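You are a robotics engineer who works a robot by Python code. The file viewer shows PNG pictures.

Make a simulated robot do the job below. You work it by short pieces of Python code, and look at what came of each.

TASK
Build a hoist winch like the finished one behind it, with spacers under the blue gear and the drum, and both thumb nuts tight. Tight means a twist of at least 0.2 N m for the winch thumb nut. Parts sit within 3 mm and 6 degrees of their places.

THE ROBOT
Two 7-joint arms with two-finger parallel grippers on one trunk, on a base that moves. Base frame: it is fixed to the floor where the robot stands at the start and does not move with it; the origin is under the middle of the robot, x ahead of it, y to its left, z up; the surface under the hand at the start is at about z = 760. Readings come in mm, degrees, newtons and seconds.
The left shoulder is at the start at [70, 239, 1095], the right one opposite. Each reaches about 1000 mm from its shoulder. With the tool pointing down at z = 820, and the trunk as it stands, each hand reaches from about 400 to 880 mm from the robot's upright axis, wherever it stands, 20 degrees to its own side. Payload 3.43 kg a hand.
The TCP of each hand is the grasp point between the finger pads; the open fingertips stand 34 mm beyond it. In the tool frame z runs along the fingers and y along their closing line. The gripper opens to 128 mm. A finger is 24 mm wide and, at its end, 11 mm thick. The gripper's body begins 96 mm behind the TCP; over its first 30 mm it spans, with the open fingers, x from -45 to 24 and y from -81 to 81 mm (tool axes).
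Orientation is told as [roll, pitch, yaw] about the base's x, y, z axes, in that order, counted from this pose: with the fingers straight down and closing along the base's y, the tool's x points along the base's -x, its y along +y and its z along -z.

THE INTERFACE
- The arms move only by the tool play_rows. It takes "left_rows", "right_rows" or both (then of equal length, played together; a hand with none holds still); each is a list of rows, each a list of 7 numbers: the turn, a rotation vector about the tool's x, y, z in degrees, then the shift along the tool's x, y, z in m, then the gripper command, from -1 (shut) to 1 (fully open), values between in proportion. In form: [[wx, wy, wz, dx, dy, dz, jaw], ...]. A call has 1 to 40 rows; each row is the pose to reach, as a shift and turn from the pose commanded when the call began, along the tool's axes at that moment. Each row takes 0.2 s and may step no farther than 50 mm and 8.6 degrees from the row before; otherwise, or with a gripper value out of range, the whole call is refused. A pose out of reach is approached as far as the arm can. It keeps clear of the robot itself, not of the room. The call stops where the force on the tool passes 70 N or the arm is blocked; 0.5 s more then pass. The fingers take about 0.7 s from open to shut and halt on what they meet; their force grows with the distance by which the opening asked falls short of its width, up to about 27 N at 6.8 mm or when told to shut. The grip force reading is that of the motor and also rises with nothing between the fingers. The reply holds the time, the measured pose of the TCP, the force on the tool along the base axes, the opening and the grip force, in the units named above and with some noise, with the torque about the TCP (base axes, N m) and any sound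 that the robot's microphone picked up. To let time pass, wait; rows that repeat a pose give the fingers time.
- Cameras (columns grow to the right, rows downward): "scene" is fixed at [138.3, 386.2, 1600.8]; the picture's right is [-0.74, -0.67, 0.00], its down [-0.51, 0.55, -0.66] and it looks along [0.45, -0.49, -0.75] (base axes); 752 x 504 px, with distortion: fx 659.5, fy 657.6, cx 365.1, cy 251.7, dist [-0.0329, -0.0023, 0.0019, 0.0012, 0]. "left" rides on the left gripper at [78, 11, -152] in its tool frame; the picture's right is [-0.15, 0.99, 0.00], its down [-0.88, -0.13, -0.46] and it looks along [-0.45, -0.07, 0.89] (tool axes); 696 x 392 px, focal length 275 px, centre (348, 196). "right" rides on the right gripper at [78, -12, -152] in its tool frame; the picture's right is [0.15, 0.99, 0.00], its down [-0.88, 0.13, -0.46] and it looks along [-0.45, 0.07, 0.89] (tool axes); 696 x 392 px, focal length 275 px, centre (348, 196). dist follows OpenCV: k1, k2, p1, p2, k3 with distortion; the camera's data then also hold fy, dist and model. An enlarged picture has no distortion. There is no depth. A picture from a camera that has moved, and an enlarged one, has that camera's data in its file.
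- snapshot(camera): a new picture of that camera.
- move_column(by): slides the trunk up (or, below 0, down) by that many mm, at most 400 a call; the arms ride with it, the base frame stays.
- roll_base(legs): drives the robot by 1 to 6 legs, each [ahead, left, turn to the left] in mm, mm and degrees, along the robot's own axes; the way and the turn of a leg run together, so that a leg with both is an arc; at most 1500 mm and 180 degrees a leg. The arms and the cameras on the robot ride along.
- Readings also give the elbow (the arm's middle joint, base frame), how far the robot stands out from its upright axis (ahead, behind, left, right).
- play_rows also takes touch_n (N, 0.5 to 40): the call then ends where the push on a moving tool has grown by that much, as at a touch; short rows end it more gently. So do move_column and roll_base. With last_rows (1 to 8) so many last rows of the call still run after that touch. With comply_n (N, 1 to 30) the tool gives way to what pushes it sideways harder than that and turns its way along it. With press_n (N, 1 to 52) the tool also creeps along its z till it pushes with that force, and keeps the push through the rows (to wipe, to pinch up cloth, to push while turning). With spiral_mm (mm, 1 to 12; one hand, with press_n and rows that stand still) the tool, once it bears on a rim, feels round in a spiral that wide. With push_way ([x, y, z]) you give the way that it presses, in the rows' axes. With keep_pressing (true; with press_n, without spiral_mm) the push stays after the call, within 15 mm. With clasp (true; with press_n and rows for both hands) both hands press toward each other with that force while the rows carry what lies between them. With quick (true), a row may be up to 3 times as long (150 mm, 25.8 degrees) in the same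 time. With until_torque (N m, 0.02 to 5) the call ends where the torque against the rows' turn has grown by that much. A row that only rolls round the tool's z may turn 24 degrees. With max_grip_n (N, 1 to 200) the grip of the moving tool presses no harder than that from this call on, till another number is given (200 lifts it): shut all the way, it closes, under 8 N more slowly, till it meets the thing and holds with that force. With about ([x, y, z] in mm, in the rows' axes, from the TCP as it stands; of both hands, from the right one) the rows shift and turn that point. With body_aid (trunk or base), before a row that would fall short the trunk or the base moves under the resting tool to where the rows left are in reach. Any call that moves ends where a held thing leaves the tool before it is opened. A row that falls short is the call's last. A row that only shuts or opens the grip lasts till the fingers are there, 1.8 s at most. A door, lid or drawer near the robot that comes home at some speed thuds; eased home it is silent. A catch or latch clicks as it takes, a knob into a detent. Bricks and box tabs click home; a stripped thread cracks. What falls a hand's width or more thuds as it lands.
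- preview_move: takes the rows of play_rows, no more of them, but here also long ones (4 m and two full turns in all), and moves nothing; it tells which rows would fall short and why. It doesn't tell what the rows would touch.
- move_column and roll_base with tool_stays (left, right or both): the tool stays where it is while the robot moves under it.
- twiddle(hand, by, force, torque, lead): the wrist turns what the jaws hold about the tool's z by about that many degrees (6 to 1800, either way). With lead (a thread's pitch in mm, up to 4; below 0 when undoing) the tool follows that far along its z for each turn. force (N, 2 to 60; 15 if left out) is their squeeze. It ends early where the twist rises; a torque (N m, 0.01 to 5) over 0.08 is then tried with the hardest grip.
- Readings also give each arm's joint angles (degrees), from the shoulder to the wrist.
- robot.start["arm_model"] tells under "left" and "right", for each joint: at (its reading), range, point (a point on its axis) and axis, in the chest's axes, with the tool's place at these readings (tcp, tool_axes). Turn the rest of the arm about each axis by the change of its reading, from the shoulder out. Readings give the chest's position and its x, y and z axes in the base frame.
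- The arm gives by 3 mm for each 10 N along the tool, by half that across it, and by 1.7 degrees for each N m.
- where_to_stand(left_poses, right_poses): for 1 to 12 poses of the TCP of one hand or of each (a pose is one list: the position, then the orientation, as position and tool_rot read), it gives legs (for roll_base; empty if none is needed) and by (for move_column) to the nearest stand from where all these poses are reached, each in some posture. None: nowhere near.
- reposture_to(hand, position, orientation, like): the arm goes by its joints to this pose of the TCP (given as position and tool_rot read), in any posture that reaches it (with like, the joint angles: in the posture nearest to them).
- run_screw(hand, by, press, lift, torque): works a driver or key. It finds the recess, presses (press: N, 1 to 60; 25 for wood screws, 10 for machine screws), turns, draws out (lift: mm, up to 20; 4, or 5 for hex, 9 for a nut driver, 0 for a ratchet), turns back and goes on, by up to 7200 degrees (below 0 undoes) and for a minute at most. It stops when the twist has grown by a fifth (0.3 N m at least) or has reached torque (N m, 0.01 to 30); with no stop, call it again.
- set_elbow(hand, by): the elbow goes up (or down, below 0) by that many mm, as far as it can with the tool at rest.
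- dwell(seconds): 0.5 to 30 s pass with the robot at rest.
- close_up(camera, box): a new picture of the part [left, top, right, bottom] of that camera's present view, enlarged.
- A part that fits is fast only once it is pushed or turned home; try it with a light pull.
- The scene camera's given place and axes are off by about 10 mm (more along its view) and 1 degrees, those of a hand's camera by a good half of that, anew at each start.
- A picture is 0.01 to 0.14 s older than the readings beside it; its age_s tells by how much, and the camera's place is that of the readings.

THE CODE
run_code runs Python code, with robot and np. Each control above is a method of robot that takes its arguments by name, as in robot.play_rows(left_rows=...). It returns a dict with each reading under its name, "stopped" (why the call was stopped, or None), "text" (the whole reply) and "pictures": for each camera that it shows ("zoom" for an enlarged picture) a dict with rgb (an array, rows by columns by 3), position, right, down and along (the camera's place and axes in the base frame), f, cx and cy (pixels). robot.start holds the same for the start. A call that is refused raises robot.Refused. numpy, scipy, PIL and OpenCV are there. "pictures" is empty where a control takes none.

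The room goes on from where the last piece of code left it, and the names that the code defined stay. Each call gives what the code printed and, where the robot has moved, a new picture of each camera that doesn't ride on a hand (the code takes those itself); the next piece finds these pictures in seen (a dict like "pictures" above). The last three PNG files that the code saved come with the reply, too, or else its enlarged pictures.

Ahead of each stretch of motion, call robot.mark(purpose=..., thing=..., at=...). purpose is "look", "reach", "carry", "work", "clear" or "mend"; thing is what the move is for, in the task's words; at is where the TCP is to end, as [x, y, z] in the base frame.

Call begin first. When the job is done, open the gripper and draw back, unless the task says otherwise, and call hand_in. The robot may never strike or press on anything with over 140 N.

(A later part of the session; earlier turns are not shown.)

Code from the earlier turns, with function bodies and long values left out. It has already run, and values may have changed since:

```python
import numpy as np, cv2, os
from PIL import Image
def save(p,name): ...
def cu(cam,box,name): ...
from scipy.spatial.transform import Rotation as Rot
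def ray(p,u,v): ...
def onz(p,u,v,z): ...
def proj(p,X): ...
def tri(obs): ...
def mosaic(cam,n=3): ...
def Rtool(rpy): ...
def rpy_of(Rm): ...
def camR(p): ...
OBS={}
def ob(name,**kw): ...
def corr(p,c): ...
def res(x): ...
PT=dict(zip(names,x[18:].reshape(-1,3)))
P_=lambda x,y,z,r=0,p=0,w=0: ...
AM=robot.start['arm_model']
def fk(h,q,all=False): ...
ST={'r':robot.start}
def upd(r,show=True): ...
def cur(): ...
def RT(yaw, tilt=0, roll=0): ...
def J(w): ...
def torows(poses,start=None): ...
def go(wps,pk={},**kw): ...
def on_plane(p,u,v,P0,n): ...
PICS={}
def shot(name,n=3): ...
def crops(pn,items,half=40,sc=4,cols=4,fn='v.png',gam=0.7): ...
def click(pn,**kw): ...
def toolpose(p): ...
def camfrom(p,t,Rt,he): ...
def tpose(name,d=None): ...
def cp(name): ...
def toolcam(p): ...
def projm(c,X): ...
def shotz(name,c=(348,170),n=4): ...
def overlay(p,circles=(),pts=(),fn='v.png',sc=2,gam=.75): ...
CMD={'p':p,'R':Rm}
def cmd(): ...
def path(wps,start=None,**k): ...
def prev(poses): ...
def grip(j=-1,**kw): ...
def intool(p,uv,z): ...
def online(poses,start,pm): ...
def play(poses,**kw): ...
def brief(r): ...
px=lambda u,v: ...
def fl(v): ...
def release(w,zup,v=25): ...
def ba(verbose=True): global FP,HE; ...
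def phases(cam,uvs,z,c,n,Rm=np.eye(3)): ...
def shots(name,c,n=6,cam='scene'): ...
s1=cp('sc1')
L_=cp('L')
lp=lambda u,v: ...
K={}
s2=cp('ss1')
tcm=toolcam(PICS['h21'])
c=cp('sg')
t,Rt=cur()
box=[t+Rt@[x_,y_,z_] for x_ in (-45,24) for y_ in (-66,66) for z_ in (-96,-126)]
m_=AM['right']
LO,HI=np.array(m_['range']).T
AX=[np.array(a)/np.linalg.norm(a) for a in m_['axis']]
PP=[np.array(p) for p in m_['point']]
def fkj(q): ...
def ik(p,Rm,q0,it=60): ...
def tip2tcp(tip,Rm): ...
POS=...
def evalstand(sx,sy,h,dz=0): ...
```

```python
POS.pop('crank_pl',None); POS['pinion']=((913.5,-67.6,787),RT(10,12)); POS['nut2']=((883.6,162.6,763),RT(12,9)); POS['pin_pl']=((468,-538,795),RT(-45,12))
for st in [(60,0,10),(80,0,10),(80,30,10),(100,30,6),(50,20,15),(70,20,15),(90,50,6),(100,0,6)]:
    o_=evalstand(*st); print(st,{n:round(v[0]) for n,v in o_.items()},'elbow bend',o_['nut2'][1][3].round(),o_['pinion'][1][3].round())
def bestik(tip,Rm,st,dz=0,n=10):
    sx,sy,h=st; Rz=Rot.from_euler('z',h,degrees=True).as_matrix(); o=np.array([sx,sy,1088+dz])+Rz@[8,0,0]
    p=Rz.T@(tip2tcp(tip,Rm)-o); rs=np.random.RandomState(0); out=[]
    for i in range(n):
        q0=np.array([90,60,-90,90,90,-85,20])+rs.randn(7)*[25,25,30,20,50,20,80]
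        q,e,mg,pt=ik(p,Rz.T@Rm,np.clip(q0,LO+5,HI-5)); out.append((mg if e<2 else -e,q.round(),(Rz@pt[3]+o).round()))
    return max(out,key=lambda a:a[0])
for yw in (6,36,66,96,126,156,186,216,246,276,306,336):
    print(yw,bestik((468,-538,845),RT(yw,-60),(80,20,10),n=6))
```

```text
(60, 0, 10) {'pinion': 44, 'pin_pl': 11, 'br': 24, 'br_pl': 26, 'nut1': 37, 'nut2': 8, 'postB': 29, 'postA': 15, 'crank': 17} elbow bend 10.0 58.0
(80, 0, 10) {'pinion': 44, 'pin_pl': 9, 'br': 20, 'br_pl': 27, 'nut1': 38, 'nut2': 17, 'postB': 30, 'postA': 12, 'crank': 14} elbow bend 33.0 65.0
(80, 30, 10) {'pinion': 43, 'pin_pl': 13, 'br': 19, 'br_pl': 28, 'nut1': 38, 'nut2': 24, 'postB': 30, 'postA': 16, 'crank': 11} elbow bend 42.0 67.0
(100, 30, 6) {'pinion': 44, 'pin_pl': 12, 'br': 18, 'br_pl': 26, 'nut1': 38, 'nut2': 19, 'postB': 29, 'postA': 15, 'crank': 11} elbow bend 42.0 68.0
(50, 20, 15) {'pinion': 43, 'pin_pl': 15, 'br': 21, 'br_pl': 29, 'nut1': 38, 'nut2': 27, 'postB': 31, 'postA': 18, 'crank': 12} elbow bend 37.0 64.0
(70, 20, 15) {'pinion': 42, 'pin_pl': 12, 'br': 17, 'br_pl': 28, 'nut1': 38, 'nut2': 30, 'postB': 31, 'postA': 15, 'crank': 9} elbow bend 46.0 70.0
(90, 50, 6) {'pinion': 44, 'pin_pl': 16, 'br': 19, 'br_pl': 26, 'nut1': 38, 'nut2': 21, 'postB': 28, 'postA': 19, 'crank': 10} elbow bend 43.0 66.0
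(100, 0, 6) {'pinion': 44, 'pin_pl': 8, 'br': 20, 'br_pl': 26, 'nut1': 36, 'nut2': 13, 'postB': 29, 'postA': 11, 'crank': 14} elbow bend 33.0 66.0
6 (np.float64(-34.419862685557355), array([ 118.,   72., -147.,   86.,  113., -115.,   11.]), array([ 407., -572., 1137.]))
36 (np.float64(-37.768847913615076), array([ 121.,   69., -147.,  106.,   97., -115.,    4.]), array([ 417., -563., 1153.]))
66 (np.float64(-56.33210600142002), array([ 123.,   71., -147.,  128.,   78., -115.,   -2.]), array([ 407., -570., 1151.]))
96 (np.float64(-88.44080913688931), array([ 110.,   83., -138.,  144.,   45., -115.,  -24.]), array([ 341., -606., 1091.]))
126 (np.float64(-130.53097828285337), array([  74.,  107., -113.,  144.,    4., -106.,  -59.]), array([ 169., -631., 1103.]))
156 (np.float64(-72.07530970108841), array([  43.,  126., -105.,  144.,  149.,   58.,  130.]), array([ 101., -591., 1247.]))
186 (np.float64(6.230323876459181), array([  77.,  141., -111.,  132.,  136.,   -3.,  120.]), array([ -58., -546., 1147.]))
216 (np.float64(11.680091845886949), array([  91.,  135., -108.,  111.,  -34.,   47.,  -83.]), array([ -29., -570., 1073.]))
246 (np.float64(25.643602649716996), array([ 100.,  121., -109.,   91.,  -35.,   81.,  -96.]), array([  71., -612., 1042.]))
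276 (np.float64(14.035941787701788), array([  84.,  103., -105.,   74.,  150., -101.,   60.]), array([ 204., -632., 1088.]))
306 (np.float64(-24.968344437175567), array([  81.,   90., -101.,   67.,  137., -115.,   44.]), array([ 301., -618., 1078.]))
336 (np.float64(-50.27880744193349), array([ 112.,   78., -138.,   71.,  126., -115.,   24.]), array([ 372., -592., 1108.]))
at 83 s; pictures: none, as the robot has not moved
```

```python
for st in [(70,25,13),(0,0,0)]:
  for dz in (100,180,260):
    print(st,dz,bestik((468,-549,845),RT(6.2,-60),st,dz,n=5),'| hover',bestik((468,-549,875),RT(6.2,-60),st,dz,n=4)[0].round(),'| pick',bestik((556,140,768),RT(57,30),st,dz,n=3)[0].round())
for st in [(70,25,13),(90,30,15),(100,30,15)]:
  for dz in (0,80,150):
    o_=evalstand(*st,dz); print(st,dz,{n:round(v[0]) for n,v in o_.items()},'elbow bend',o_['nut2'][1][3].round())
```

```text
(70, 25, 13) 100 (np.float64(0.0), array([  88.,   75., -123.,   77.,  105., -115.,    6.]), array([ 420., -556., 1166.])) | hover -14.0 | pick 17.0
(70, 25, 13) 180 (np.float64(9.573450862974923), array([  77.,   68., -124.,   69.,  107., -105.,    2.]), array([ 453., -530., 1210.])) | hover 6.0 | pick 24.0
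(70, 25, 13) 260 (np.float64(15.07018494715581), array([  63.,   61., -119.,   55.,  109., -100.,   -4.]), array([ 473., -495., 1229.])) | hover 14.0 | pick 34.0
(0, 0, 0) 100 (np.float64(-6.928995995487325), array([  87.,   41., -132.,   51.,  115., -115.,   -5.]), array([ 411., -501., 1154.])) | hover -11.0 | pick 32.0
(0, 0, 0) 180 (np.float64(0.08681376603193769), array([  74.,   36., -123.,   37.,  108., -115.,  -10.]), array([ 417., -470., 1156.])) | hover 0.0 | pick 32.0
(0, 0, 0) 260 (np.float64(-28.156435722917895), array([  59.,   21., -112.,    2.,   95., -114.,  -31.]), array([ 420., -362., 1128.])) | hover -6.0 | pick 32.0
(70, 25, 13) 0 {'pinion': 43, 'pin_pl': 13, 'br': 18, 'br_pl': 29, 'nut1': 38, 'nut2': 27, 'postB': 31, 'postA': 16, 'crank': 10} elbow bend 43.0
(70, 25, 13) 80 {'pinion': 43, 'pin_pl': 16, 'br': 22, 'br_pl': 32, 'nut1': 41, 'nut2': 24, 'postB': 36, 'postA': 18, 'crank': 15} elbow bend 37.0
(70, 25, 13) 150 {'pinion': 48, 'pin_pl': 20, 'br': 27, 'br_pl': 35, 'nut1': 43, 'nut2': 19, 'postB': 40, 'postA': 21, 'crank': 21} elbow bend 23.0
(90, 30, 15) 0 {'pinion': 42, 'pin_pl': 12, 'br': 13, 'br_pl': 26, 'nut1': 34, 'nut2': 34, 'postB': 28, 'postA': 15, 'crank': 6} elbow bend 56.0
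(90, 30, 15) 80 {'pinion': 42, 'pin_pl': 14, 'br': 17, 'br_pl': 27, 'nut1': 37, 'nut2': 32, 'postB': 31, 'postA': 16, 'crank': 11} elbow bend 52.0
(90, 30, 15) 150 {'pinion': 48, 'pin_pl': 19, 'br': 22, 'br_pl': 31, 'nut1': 41, 'nut2': 29, 'postB': 35, 'postA': 19, 'crank': 17} elbow bend 44.0
(100, 30, 15) 0 {'pinion': 42, 'pin_pl': 11, 'br': 11, 'br_pl': 24, 'nut1': 32, 'nut2': 35, 'postB': 27, 'postA': 13, 'crank': 4} elbow bend 59.0
(100, 30, 15) 80 {'pinion': 42, 'pin_pl': 13, 'br': 15, 'br_pl': 26, 'nut1': 35, 'nut2': 34, 'postB': 30, 'postA': 15, 'crank': 9} elbow bend 55.0
(100, 30, 15) 150 {'pinion': 48, 'pin_pl': 18, 'br': 20, 'br_pl': 30, 'nut1': 40, 'nut2': 31, 'postB': 34, 'postA': 18, 'crank': 16} elbow bend 48.0
at 83 s; pictures: none, as the robot has not moved
```

```python
def emu(seq,st=(85,30,15),dz=0):
    Rz=Rot.from_euler('z',st[2],degrees=True).as_matrix(); o=np.array([st[0],st[1],dz]); o0=np.array([-3,-.7,0])
    return prev([(Rz.T@(np.array(p,float)-o)+o0,Rz.T@Rm,0) for p,Rm in seq])
T2=lambda tip,Rm,up=0:(tip2tcp(tip,Rm)+[0,0,up],Rm)
pre=[((717,-464,930),RT(107)),((760,-100,1000),RT(12,8))]
print(emu(pre+[T2(*POS['pinion'],130),T2(*POS['pinion']),T2(*POS['pinion'],130),((800,-150,1000),RT(5,12)),T2(*POS['pin_pl'],110),T2(*POS['pin_pl']),T2(*POS['pin_pl'],90),T2(*POS['br'],100),T2(*POS['br']),T2(*POS['br'],120),T2(*POS['br_pl'],20),T2(*POS['br_pl'],-30)]))
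print(emu(pre+[T2(*POS['nut2'],190),T2(*POS['nut2']),T2(*POS['nut2'],190),((700,-100,980),RT(5,9)),T2(*POS['postB'],50),T2(*POS['postB']),T2(*POS['postB'],50),T2(*POS['nut1'],80),T2(*POS['nut1']),T2(*POS['nut1'],80),T2(*POS['postA'],50),T2(*POS['postA'])]))
print(emu([((717,-464,930),RT(107)),T2(*POS['postA'],50),T2(*POS['crank'],110),T2(*POS['crank']),T2(*POS['crank'],110),((560,-250,930),RT(30,-15)),T2((468,-549,845),RT(6.2,-60),40),T2((468,-549,845),RT(6.2,-60))],dz=220))
```

```text
every row is in reach
every row is in reach
right hand would fall short: row 3 (row 3: joint 4 at its end (1 is at the shoulder); short by 384.0 mm and 40.0 degrees; another posture of the arm reaches the last pose; with body_aid the robot looks for a place from which the rows are in reach)
at 83 s; pictures: scene
```

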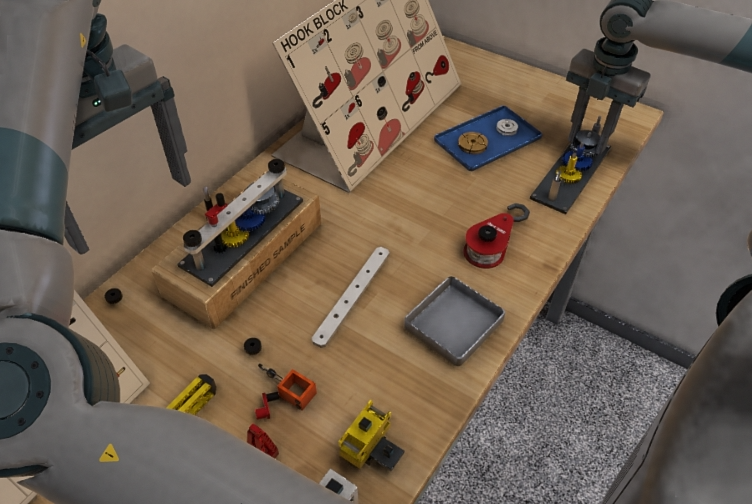

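```python
p,Rm=cmd()
robot.mark(purpose='clear',thing='drum',at=fl([p[0],p[1],885]))
release(56,885)
robot.mark(purpose='reach',thing='black pinion',at=[906,-69,820])
r=go([((p[0],p[1],870),Rm,J(56),30),((p[0],p[1],915),Rm,J(52)),((615,-301,1010),RT(-4,8),J(26))],pk=dict(blend=35,v=47))
r0=ST['r']
r=robot.roll_base(legs=[[91,19,15]]); upd(r)
print(r['robot x, y, heading'],r['left_position'],r['left_tool_rot'],r['stands out'])
m=shot('h24'); Image.fromarray(m['rgb']).resize((1392,784),Image.LANCZOS).save('v.png')
```

```text
t 84.0 stop: None | pos [479.0, -641.0, 828.6] rot [-0.3, -0.2, 92.2] | F [0.1, 0.4, 0.6] T [-0.01, 0.0, 0.01] | w 56.0 gf 0.0 | q [76.4, 85.2, -78.1, 94.9, 88.7, -88.0, -82.6] elbow [135.5, -662.7, 1076.9] chest [4.1, -2.1, 1085.9]
    right_mean force : [0.44, 0.02, -0.4]
   cmd [ 478.99 -641.96  826.  ] err [0.01 0.96 2.6 ] [ 0.21 -0.29  0.07]
t 88.5 stop: None | pos [615.4, -299.9, 1012.8] rot [-0.1, -8.1, -3.8] | F [0.7, 0.2, 1.2] T [-0.01, 0.03, 0.01] | w 25.9 gf 0.0 | q [99.5, 49.3, -78.3, 102.7, 93.2, -102.5, 57.5] elbow [369.6, -544.1, 1145.5] chest [4.8, -0.2, 1088.7]
   cmd [ 615. -301. 1010.] err [0.4 1.1 2.8] [-0.11 -0.09  0.19]
t 90.2 stop: None | pos [760.5, -99.4, 1011.9] rot [-0.1, -8.0, 11.3] | F [0.1, -0.7, 0.2] T [-0.04, 0.0, -0.01] | w 25.9 gf 0.0 | q [99.4, 49.3, -78.3, 102.6, 93.2, -102.5, 57.4] elbow [586.3, -398.4, 1146.8] chest [94.4, 31.1, 1089.7]
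[85.4, 32.3, 14.9] [714.0, 365.3, 1116.8] [0.2, 0.2, 15.1] [750.0, 299.0, 452.0, 623.0]
at 90 s; pictures: scene, v.png
```

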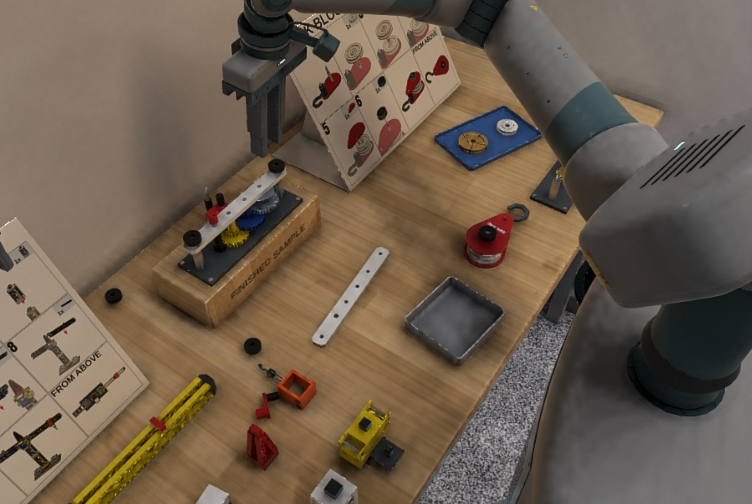

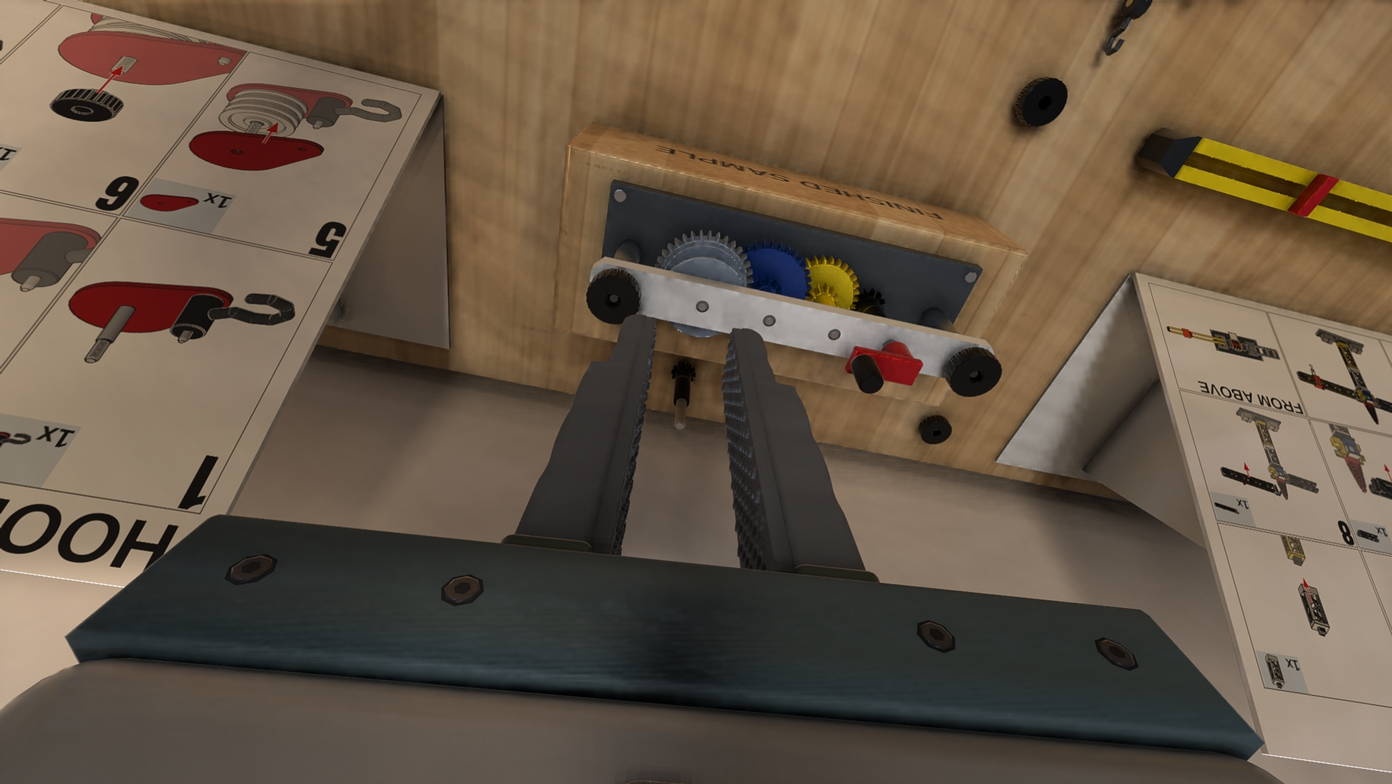

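```python
CMD['p']=np.array([760.4,-99.8,1011.5]); CMD['R']=RT(11.2,8)
crops('h24',['pinion','nut1','nut2','snA','snB','sbD','ss1','ss2'],half=30,sc=5,cols=4,fn='v1.png',gam=.5)
crops('S',['pinion','nut1','nut2','snA','snB','sbD','ss1','ss2'],half=30,sc=5,cols=4,fn='v2.png',gam=.5)
crops('L',['pinion','nut1','nut2','snA','snB','sbD','ss1','ss2'],half=30,sc=5,cols=4,fn='v3.png',gam=.5)
```

```text
at 90 s; pictures: v1.png, v2.png, v3.png
```

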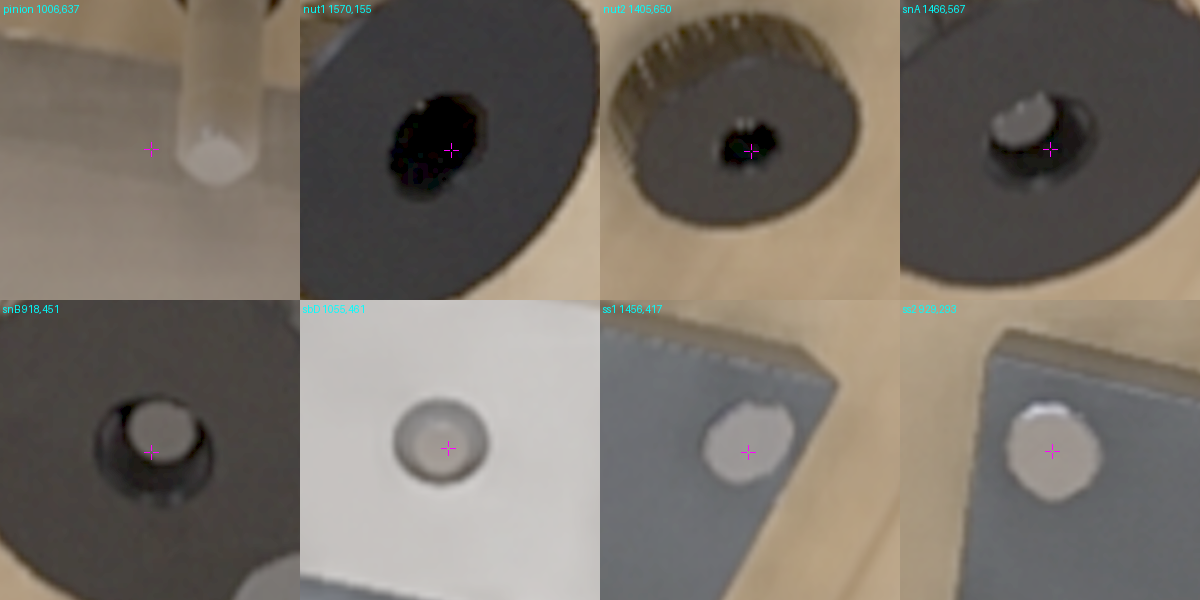

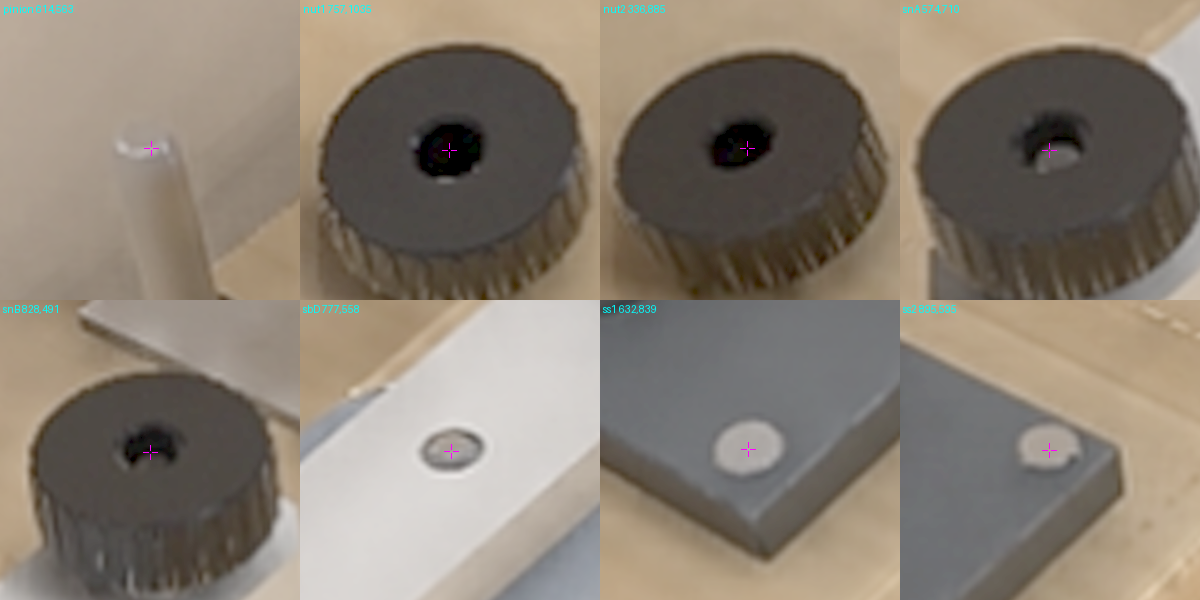

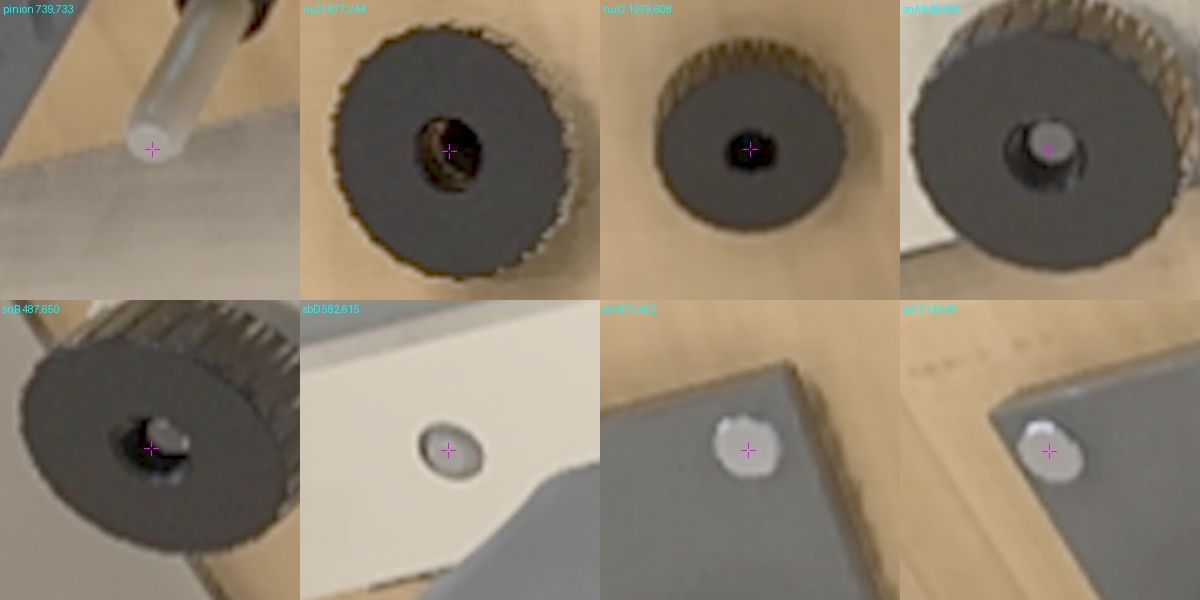

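```python
click('h24',pinion=(216,163),nut1=(436,150),nut2=(748,142),snA=(1039,144),snB=(154,451),sbD=(441,442),ss1=(748,443),ss2=(1053,454))
click('S',pinion=(144,136),nut1=(450,149),nut2=(744,143),snA=(1054,144),snB=(151,451),sbD=(452,450),ss1=(748,447),ss2=(1049,446))
click('L',pinion=(150,143),nut1=(447,153),nut2=(750,153),snA=(1046,153),snB=(150,449),sbD=(451,451),ss1=(747,447),ss2=(1052,453))
SD=ba()
for n in ['pinion','nut1','nut2','snA','snB']: print(n,PT[n],SD[n])
for ks in (('S','L'),('S','h24'),('L','h24')): print(ks,tri([(cp(k),*OBS['pinion'][k]) for k in ks]))
shots('sp',(212,212),n=6); q=PT['pinion']; overlay(cp('sp'),[(q,4),([q[0],q[1],806],6.4),([q[0],q[1],764],10.5)],fn='v1.png',gam=.6)
shotz('h25',c=(342,197),n=6); overlay(cp('h25'),[(q,4),([q[0],q[1],806],6.4),([q[0],q[1],764],10.5)],fn='v2.png',gam=.6)
```

```text
cost 47.2 HE [-0.31  3.55 -0.71  0.42 -0.01  0.5 ] sd [0.44 0.21 1.03 0.07 0.04 0.04] FP [11.61  0.91 33.97]
  h5 [ 0.3  -0.47 -0.16 -0.01 -0.01 -0.01]
  h6 [-0.57 -0.28 -0.43  0.01 -0.   -0.01]
  h7 [-0.75 -0.64 -0.38 -0.01  0.   -0.01]
  h9 [-0.54  0.24  0.52  0.01  0.01  0.04]
pinion [906.26 -62.84 837.23] [1.29 0.69 1.84]
nut1 [641.27  80.79 775.16] [0.61 0.57 1.35]
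nut2 [883.84 162.34 775.18] [1.   0.74 1.37]
snA [767.82  58.72 908.33] [0.72 0.58 1.34]
snB [ 789.48 -132.2   908.6 ] [0.85 0.6  1.54]
('S', 'L') (array([906.18, -62.8 , 837.19]), [0.2, 0.2])
('S', 'h24') (array([906.05, -62.9 , 837.45]), [0.0, 0.0])
('L', 'h24') (array([906.44, -62.77, 836.88]), [0.1, 0.1])
at 90 s; pictures: v1.png, v2.png
```

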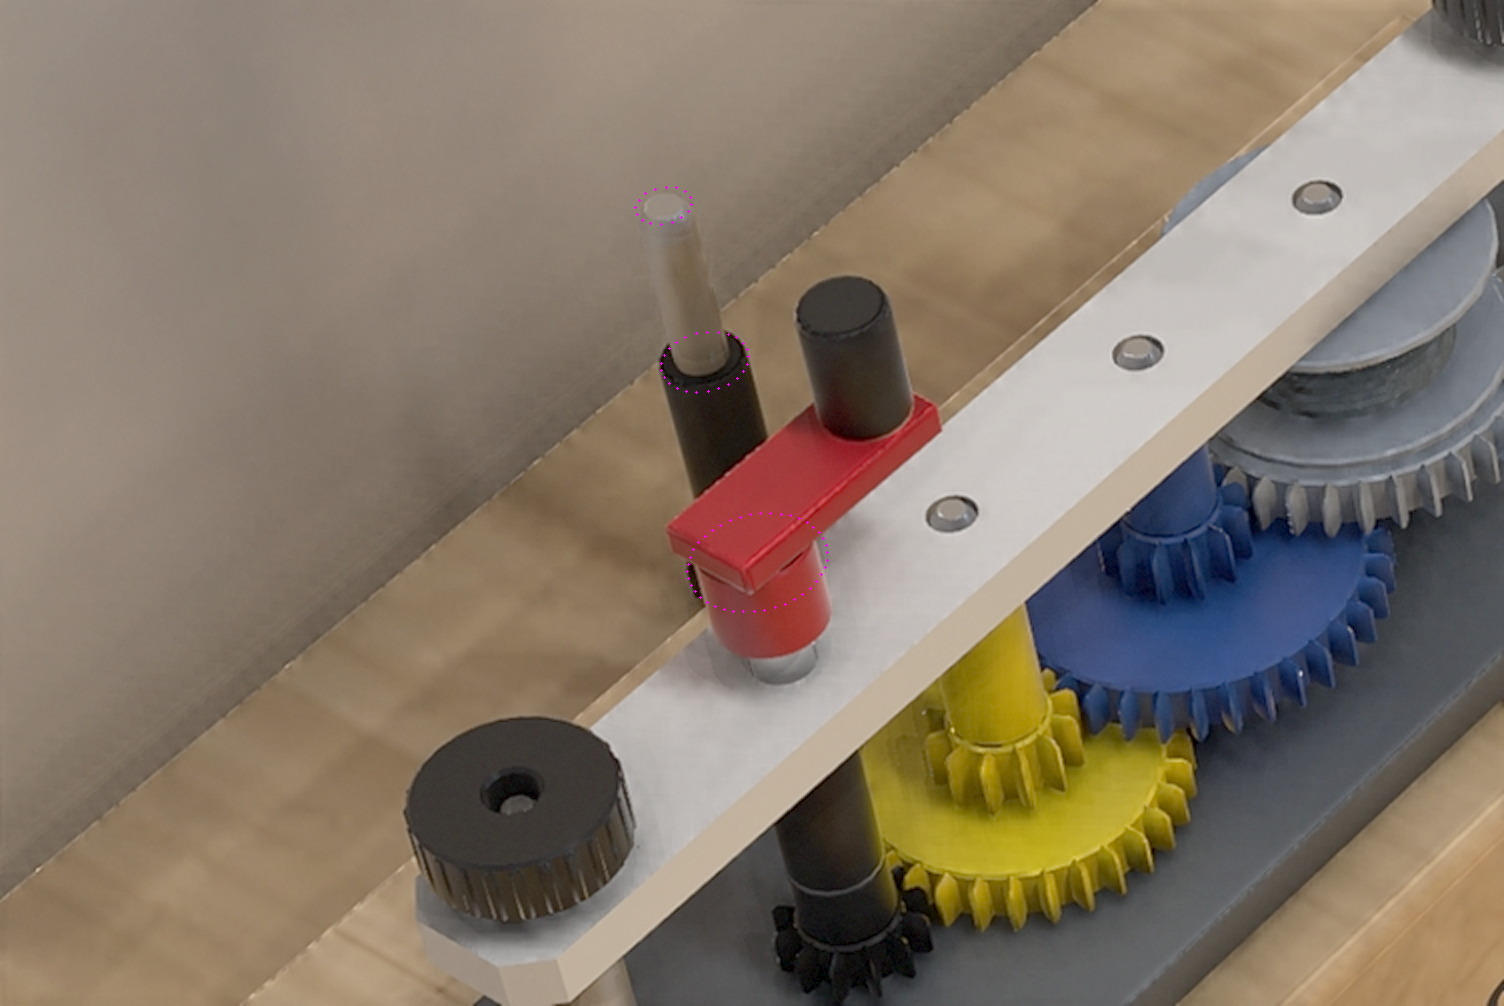

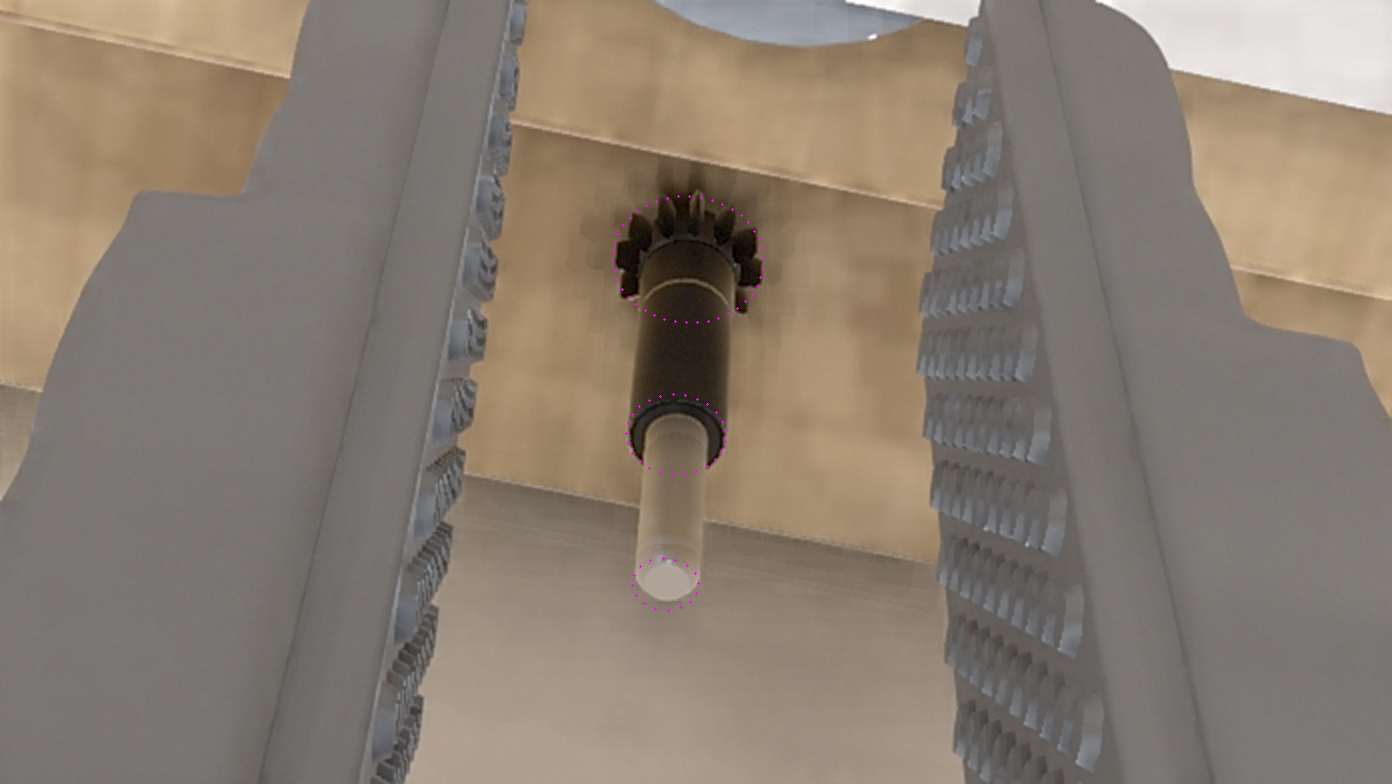

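```python
q=PT['pinion']; Rp=RT(6.4,8)
G=np.array([q[0],q[1],796.])-24*Rp[:,2]; print(G)
robot.mark(purpose='reach',thing='black pinion',at=fl(G))
r=go([(G+[0,0,175],Rp,J(28)),(G+[0,0,60],Rp,J(28),28),(G,Rp,J(26),16)],pk=dict(blend=60))
shotz('h26',n=3); overlay(cp('h26'),[(q,4),([q[0],q[1],806.5],6.4),([q[0],q[1],764],10.5)],fn='v2.png',gam=.6)
```

```text
[902.94 -63.21 819.77]
t 93.6 stop: None | pos [903.3, -66.0, 821.9] rot [-0.2, -7.9, 6.6] | F [0.0, -0.3, 0.6] T [-0.02, 0.01, 0.01] | w 25.9 gf 0.1 | q [84.7, 36.3, -84.5, 72.5, 79.3, -85.3, 44.6] elbow [627.1, -307.9, 1057.6] chest [94.0, 30.8, 1086.8]
   cmd [902.94 -63.21 819.77] err [ 0.36 -2.79  2.13] [-0.21  0.08  0.17]
at 94 s; pictures: scene, v2.png
```

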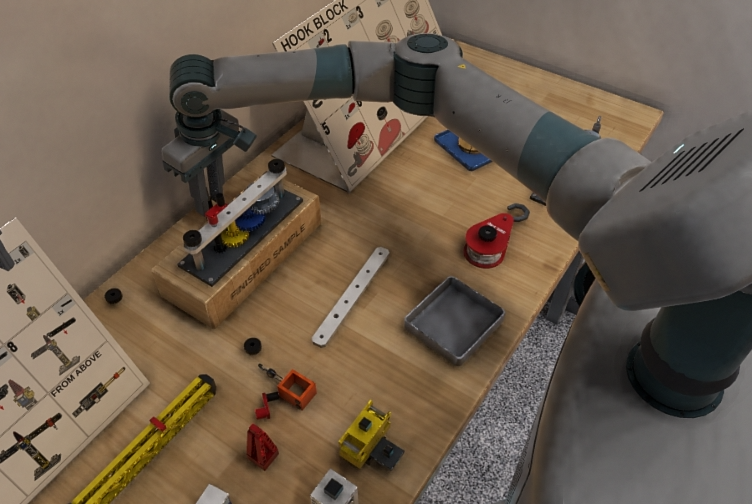

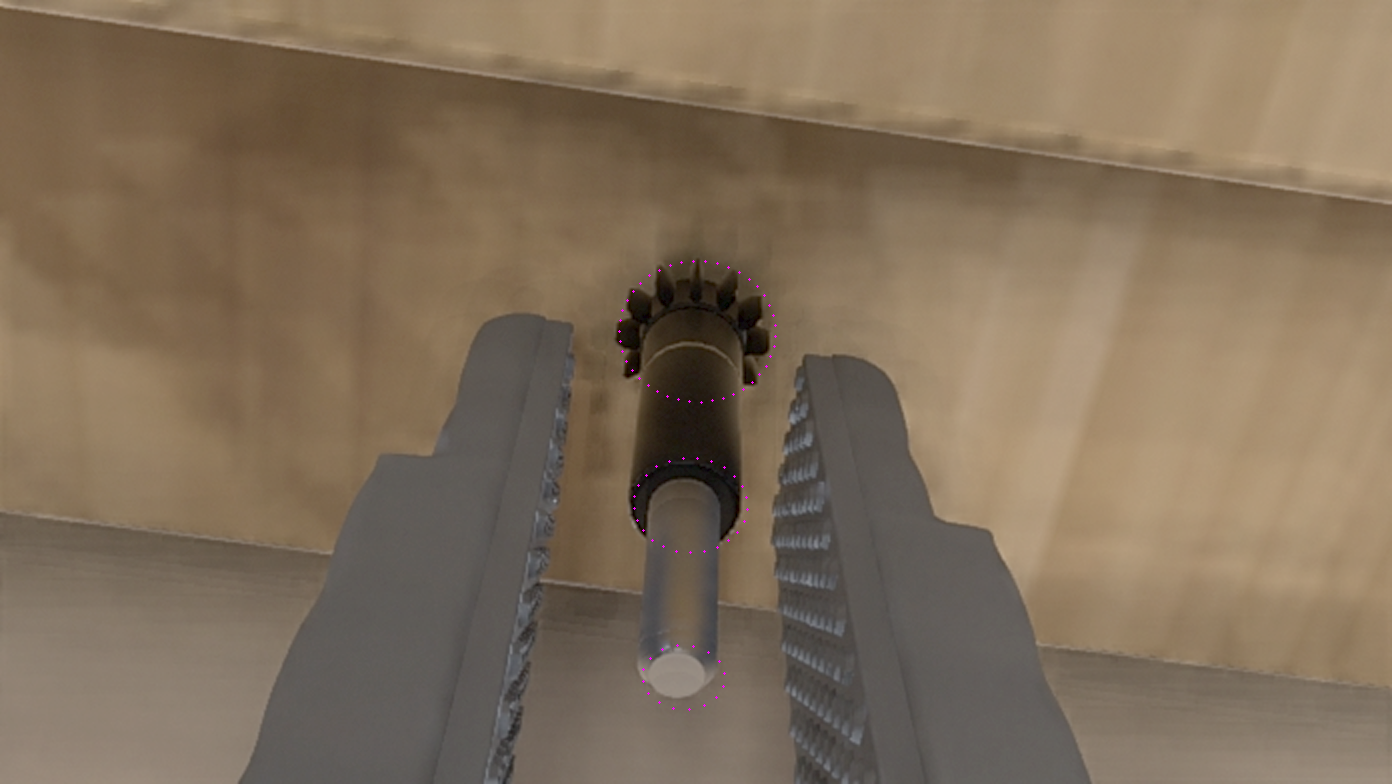

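```python
OBS['pinion']['h26']=px(677,675)
p,Rm=cmd(); p=p+[0,1.3,0]
r=play([(p,Rm,J(22)),(p,Rm,J(19)),(p,Rm,-1)])
shotz('h27',n=3); overlay(cp('h27'),[(q,4),([q[0],q[1],806.5],6.4),([q[0],q[1],764],10.5)],fn='v0.png',gam=.6)
assert 10<r['right_grip_width']<14 and r['right_gripper_force']>20
SB=PT['stub']; Rq=RT(-45,8)
off=Rp.T@(np.array([q[0],q[1],760.7])-G-[0,0,1.5]); print('bottom in tool',off)
Hv=np.array([SB[0],SB[1],848.])-Rq@off
robot.mark(purpose='carry',thing='black pinion',at=fl(Hv-[0,0,80]))
r=go([(p+[-10,0,190],Rp,-1),((720,-200,1000),RT(-10,8),-1),(Hv+[0,0,35],Rq,-1),(Hv-[0,0,38],Rq,-1,18)],pk=dict(blend=45,v=47))
shotz('h28',c=(348,165),n=2); overlay(cp('h28'),pts=[PT[k] for k in ('pinB','pinY','pinD','postA','stub','sc0','sc1')],gam=.6)
```

```text
t 94.8 stop: None | pos [901.7, -63.0, 821.1] rot [0.1, -8.1, 6.5] | F [-0.5, -0.1, 0.0] T [-0.04, 0.02, 0.01] | w 11.6 gf 26.9 | q [84.6, 36.5, -84.4, 72.7, 79.3, -85.0, 44.7] elbow [627.1, -311.1, 1056.4] chest [94.0, 30.7, 1086.8]
    right_mean force : [0.11, -0.17, 0.13]
   cmd [902.94 -61.91 819.77] err [-1.24 -1.09  1.33] [ 0.11 -0.09  0.11]
bottom in tool [ 5.12 -0.   60.44]
t 100.4 stop: None | pos [464.9, -537.3, 872.7] rot [-0.1, -7.9, -45.1] | F [-0.5, 0.2, -0.9] T [-0.02, 0.01, -0.01] | w 11.6 gf 27.3 | q [86.2, 123.6, -84.7, 128.9, 85.5, -87.0, 65.6] elbow [114.4, -598.3, 1102.2] chest [91.3, 29.9, 1087.9]
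   cmd [ 465.98 -535.8   870.57] err [-1.08 -1.5   2.13] [ 0.    0.14 -0.11]
at 100 s; pictures: scene, v0.png, v.png
```

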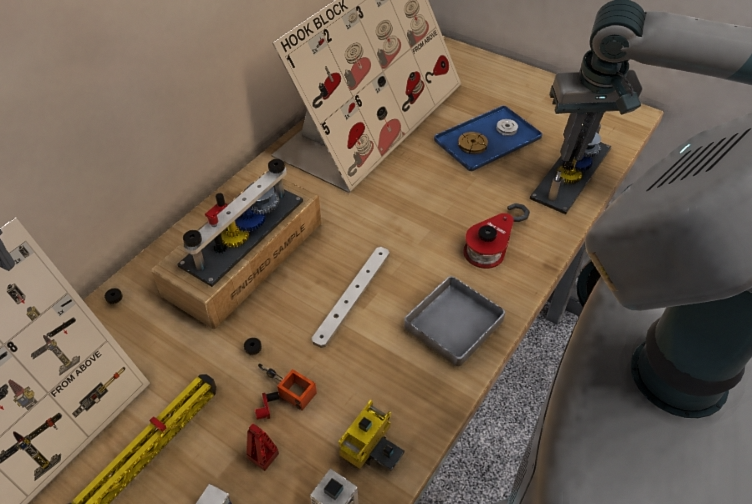

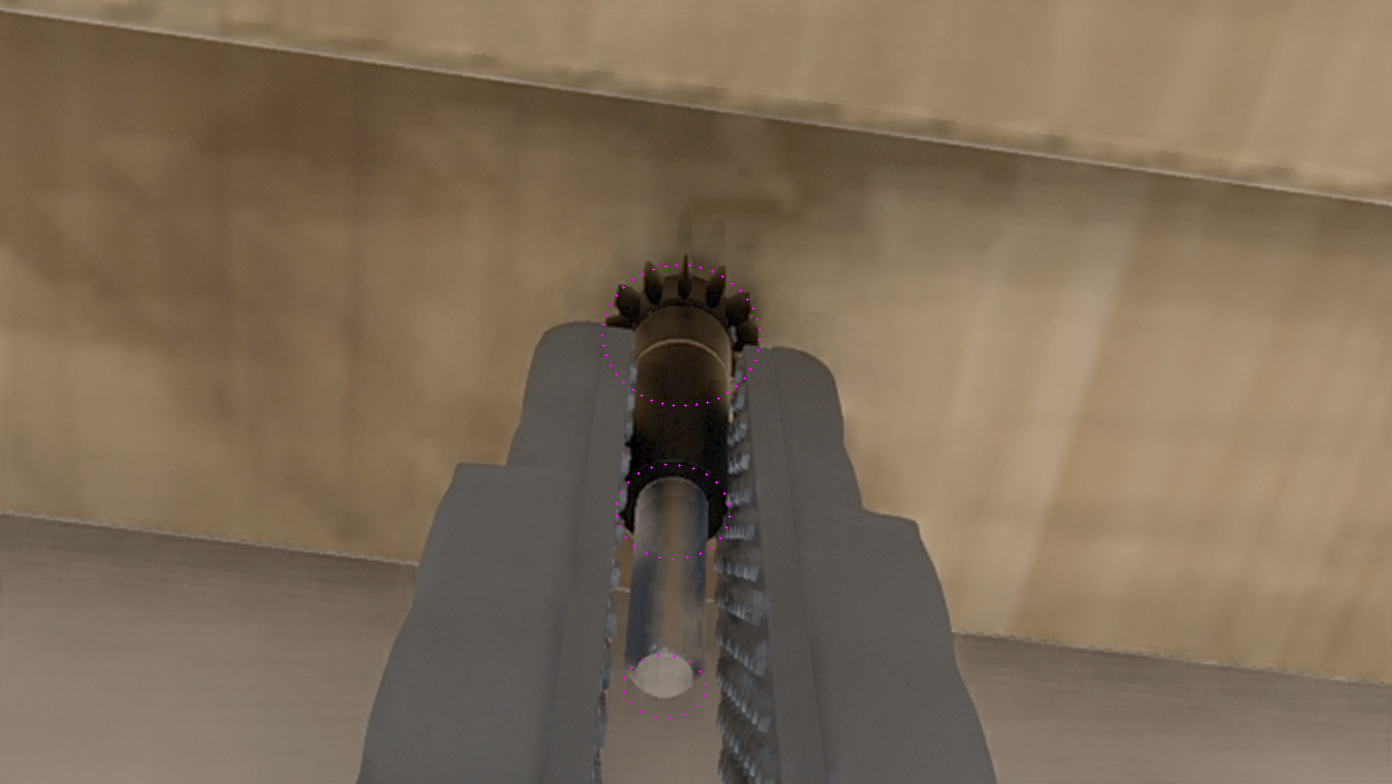

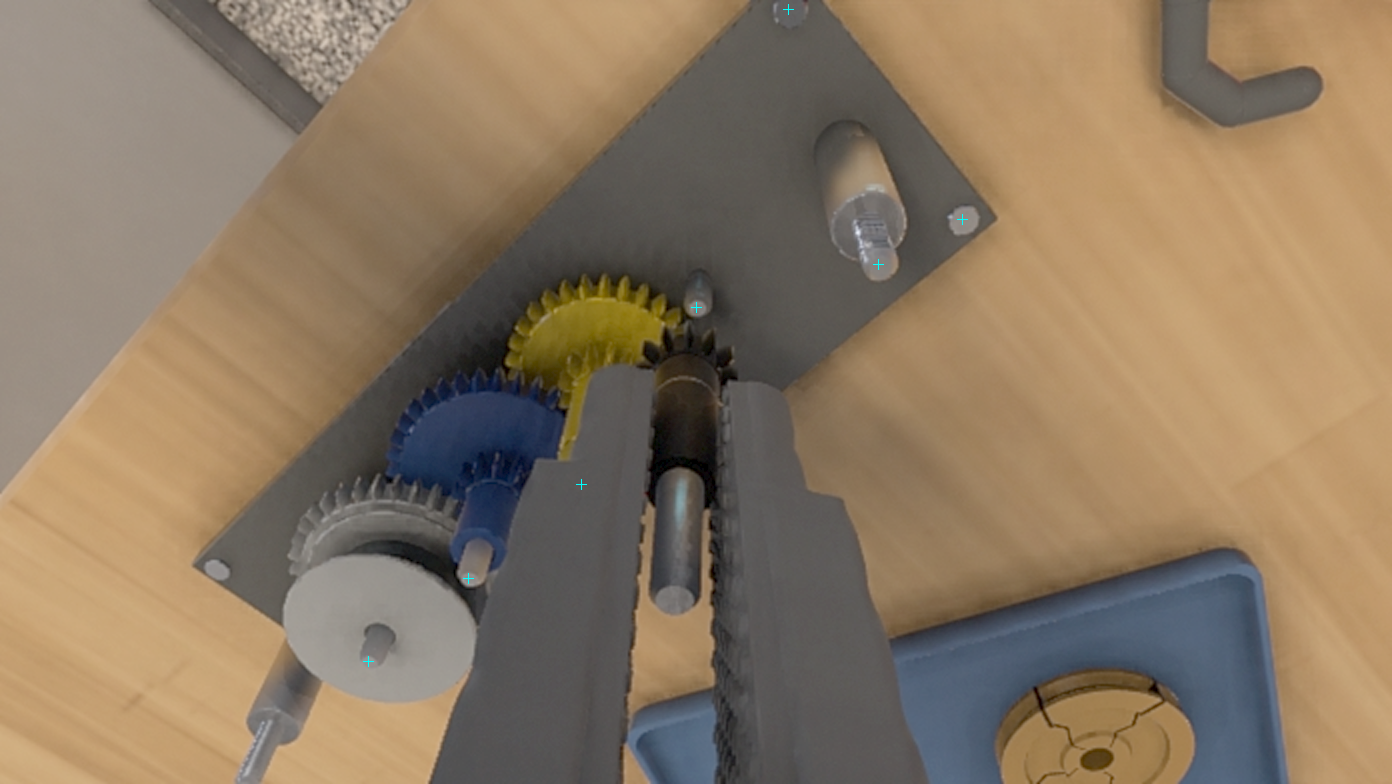

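```python
for k,u in dict(pinD=(370,659),pinB=(470,579),stub=(697,308),sc2=(216,569),sc1=(790,11),sc0=(964,220),postA=(881,266)).items(): OBS[k]['h28']=px(*u)
SD=ba()
t7,R7=tpose('h27'); tipw=onz(cp('h27'),*px(663,675),837.2); botw=tipw-[0,0,76.5]
bt=R7.T@(botw-t7); tt=R7.T@(tipw-t7); print('bottom',bt,'tip',tt,'tip now',intool(PICS['h28'],px(675,600),tt[2]))
t,Rt=tpose('h28'); bw=t+Rt@bt; print('bottom now',bw,'tip',t+Rt@tt,'stub',PT['stub'])
d=np.r_[(PT['stub']-bw)[:2],0]; print('shift',d)
Rrel=Rt@R7.T
print('pinion',phases(cp('h27'),[(686,255),(650,262),(723,266),(622,285),(748,293)],763.5,botw,12,Rrel))
print('yellow',phases(cp('h28'),[(604,274),(625,276),(645,284),(664,294),(679,308),(585,275),(565,281)],771,PT['pinY'],30))
shotz('h29',c=(340,160),n=5); c=cp('h28'); c9=dict(PICS['h29']); c9.update({k:c[k] for k in ('position','right','down','along')})
overlay(c9,[(bw+[0,0,3.5],10.5),(bw+[0,0,8],6.4),(bw+[0,0,17],6.4),([*PT['pinY'][:2],772],24)],[PT['stub']],gam=.55)
```

```text
cost 50.3 HE [-0.35  3.54 -0.73  0.42 -0.01  0.5 ] sd [0.39 0.2  0.99 0.06 0.04 0.04] FP [11.55  0.91 33.96]
  h5 [ 0.31 -0.45 -0.17 -0.01 -0.01 -0.01]
  h6 [-0.55 -0.26 -0.46  0.01 -0.   -0.01]
  h7 [-0.76 -0.63 -0.38 -0.01  0.   -0.01]
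  h9 [-0.54  0.25  0.52  0.01  0.01  0.04]
bottom [ 5.71 -0.36 59.61] tip [ -5.08  -0.25 -16.13] tip now [ -4.92  -0.15 -16.13]
bottom now [ 466.7  -539.21  812.  ] tip [ 467.03 -539.19  888.5 ] stub [ 468.4  -538.17  783.81]
shift [1.7  1.05 0.  ]
pinion [[10.29 10.01 10.4   9.64 10.23]
 [ 0.4   0.31  0.46  0.29  0.5 ]]
yellow [[24.19 24.44 24.18 24.4  24.26 24.14 23.83]
 [ 0.68  0.72  0.74  0.75  0.78  0.56  0.56]]
at 100 s; pictures: v.png
```

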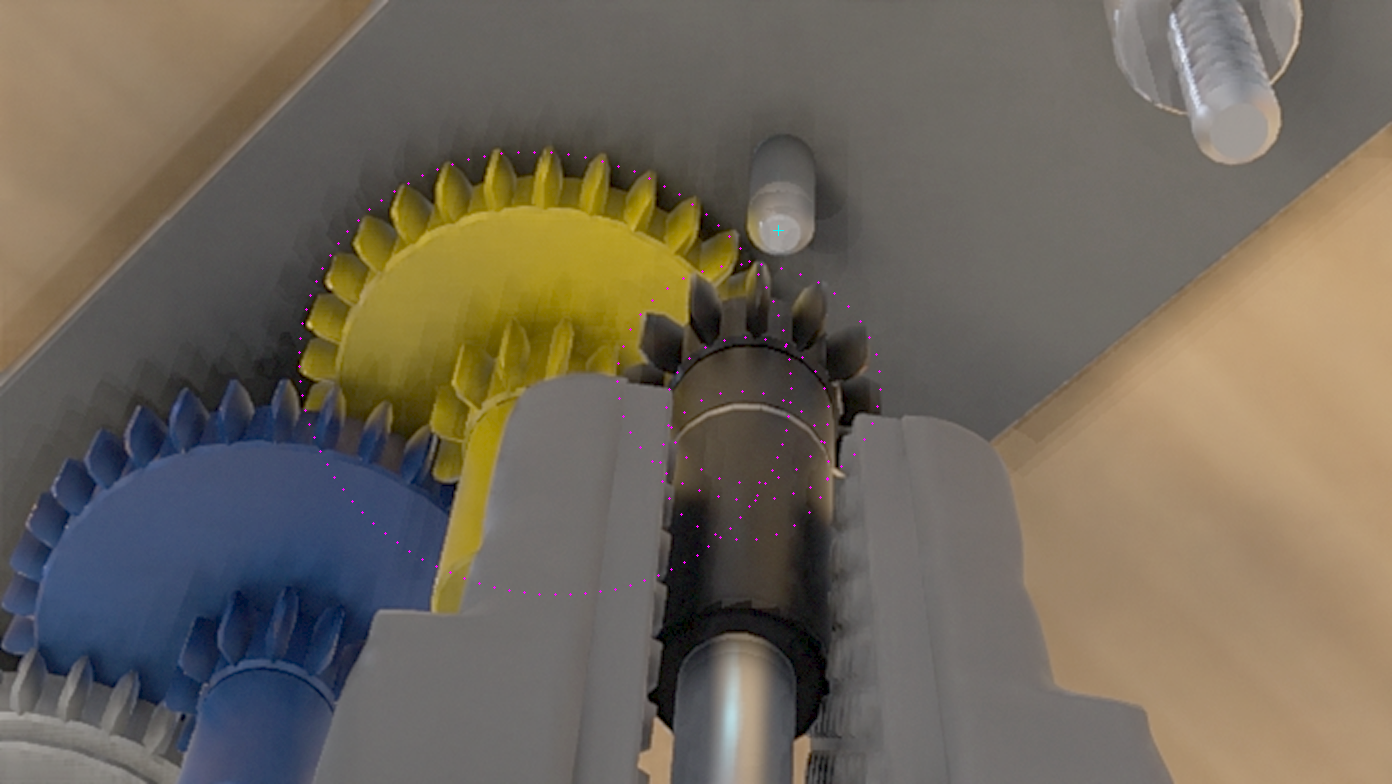

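```python
p,Rm=cmd(); b0=p+Rm@bt; Rn=RT(-33,8); b1=b0+[1.5,1.0,0]
at_=lambda dz:b1+[0,0,dz]-Rn@bt
r=go([(at_(-19),Rn,-1,9),(at_(-24),Rn,-1,5),(at_(-45.5),Rn,-1,3)],pk=dict(acc=6,blend=0),touch_n=7)
shotz('h30',c=(345,170),n=3); overlay(cp('h30'),[([*PT['stub'][:2],771.7],10.5),([*PT['stub'][:2],844.7],4)],pts=[PT[k] for k in ('pinB','postA')],gam=.55)
sc_=cu('scene',[520,120,620,220],'v1.png')
```

```text
t 104.6 stop: stopped in row 17 (right hand): the force on the tool changed by as much as was asked; the commanded pose now lies on the row's line, as far along as the tool got | pos [466.0, -536.0, 829.7] rot [-0.3, -7.7, -33.2] | F [-1.9, 0.0, 0.3] T [-0.03, 0.05, -0.01] | w 11.6 gf 27.1 | q [87.8, 123.7, -93.9, 128.2, 81.0, -80.1, 53.6] elbow [111.0, -598.7, 1098.6] chest [90.2, 29.1, 1090.3]
   cmd [ 467.08 -535.18  829.7 ] err [-1.08 -0.82  0.  ] [-0.09  0.41 -0.24]
at 105 s; pictures: scene, v.png, v1.png
```

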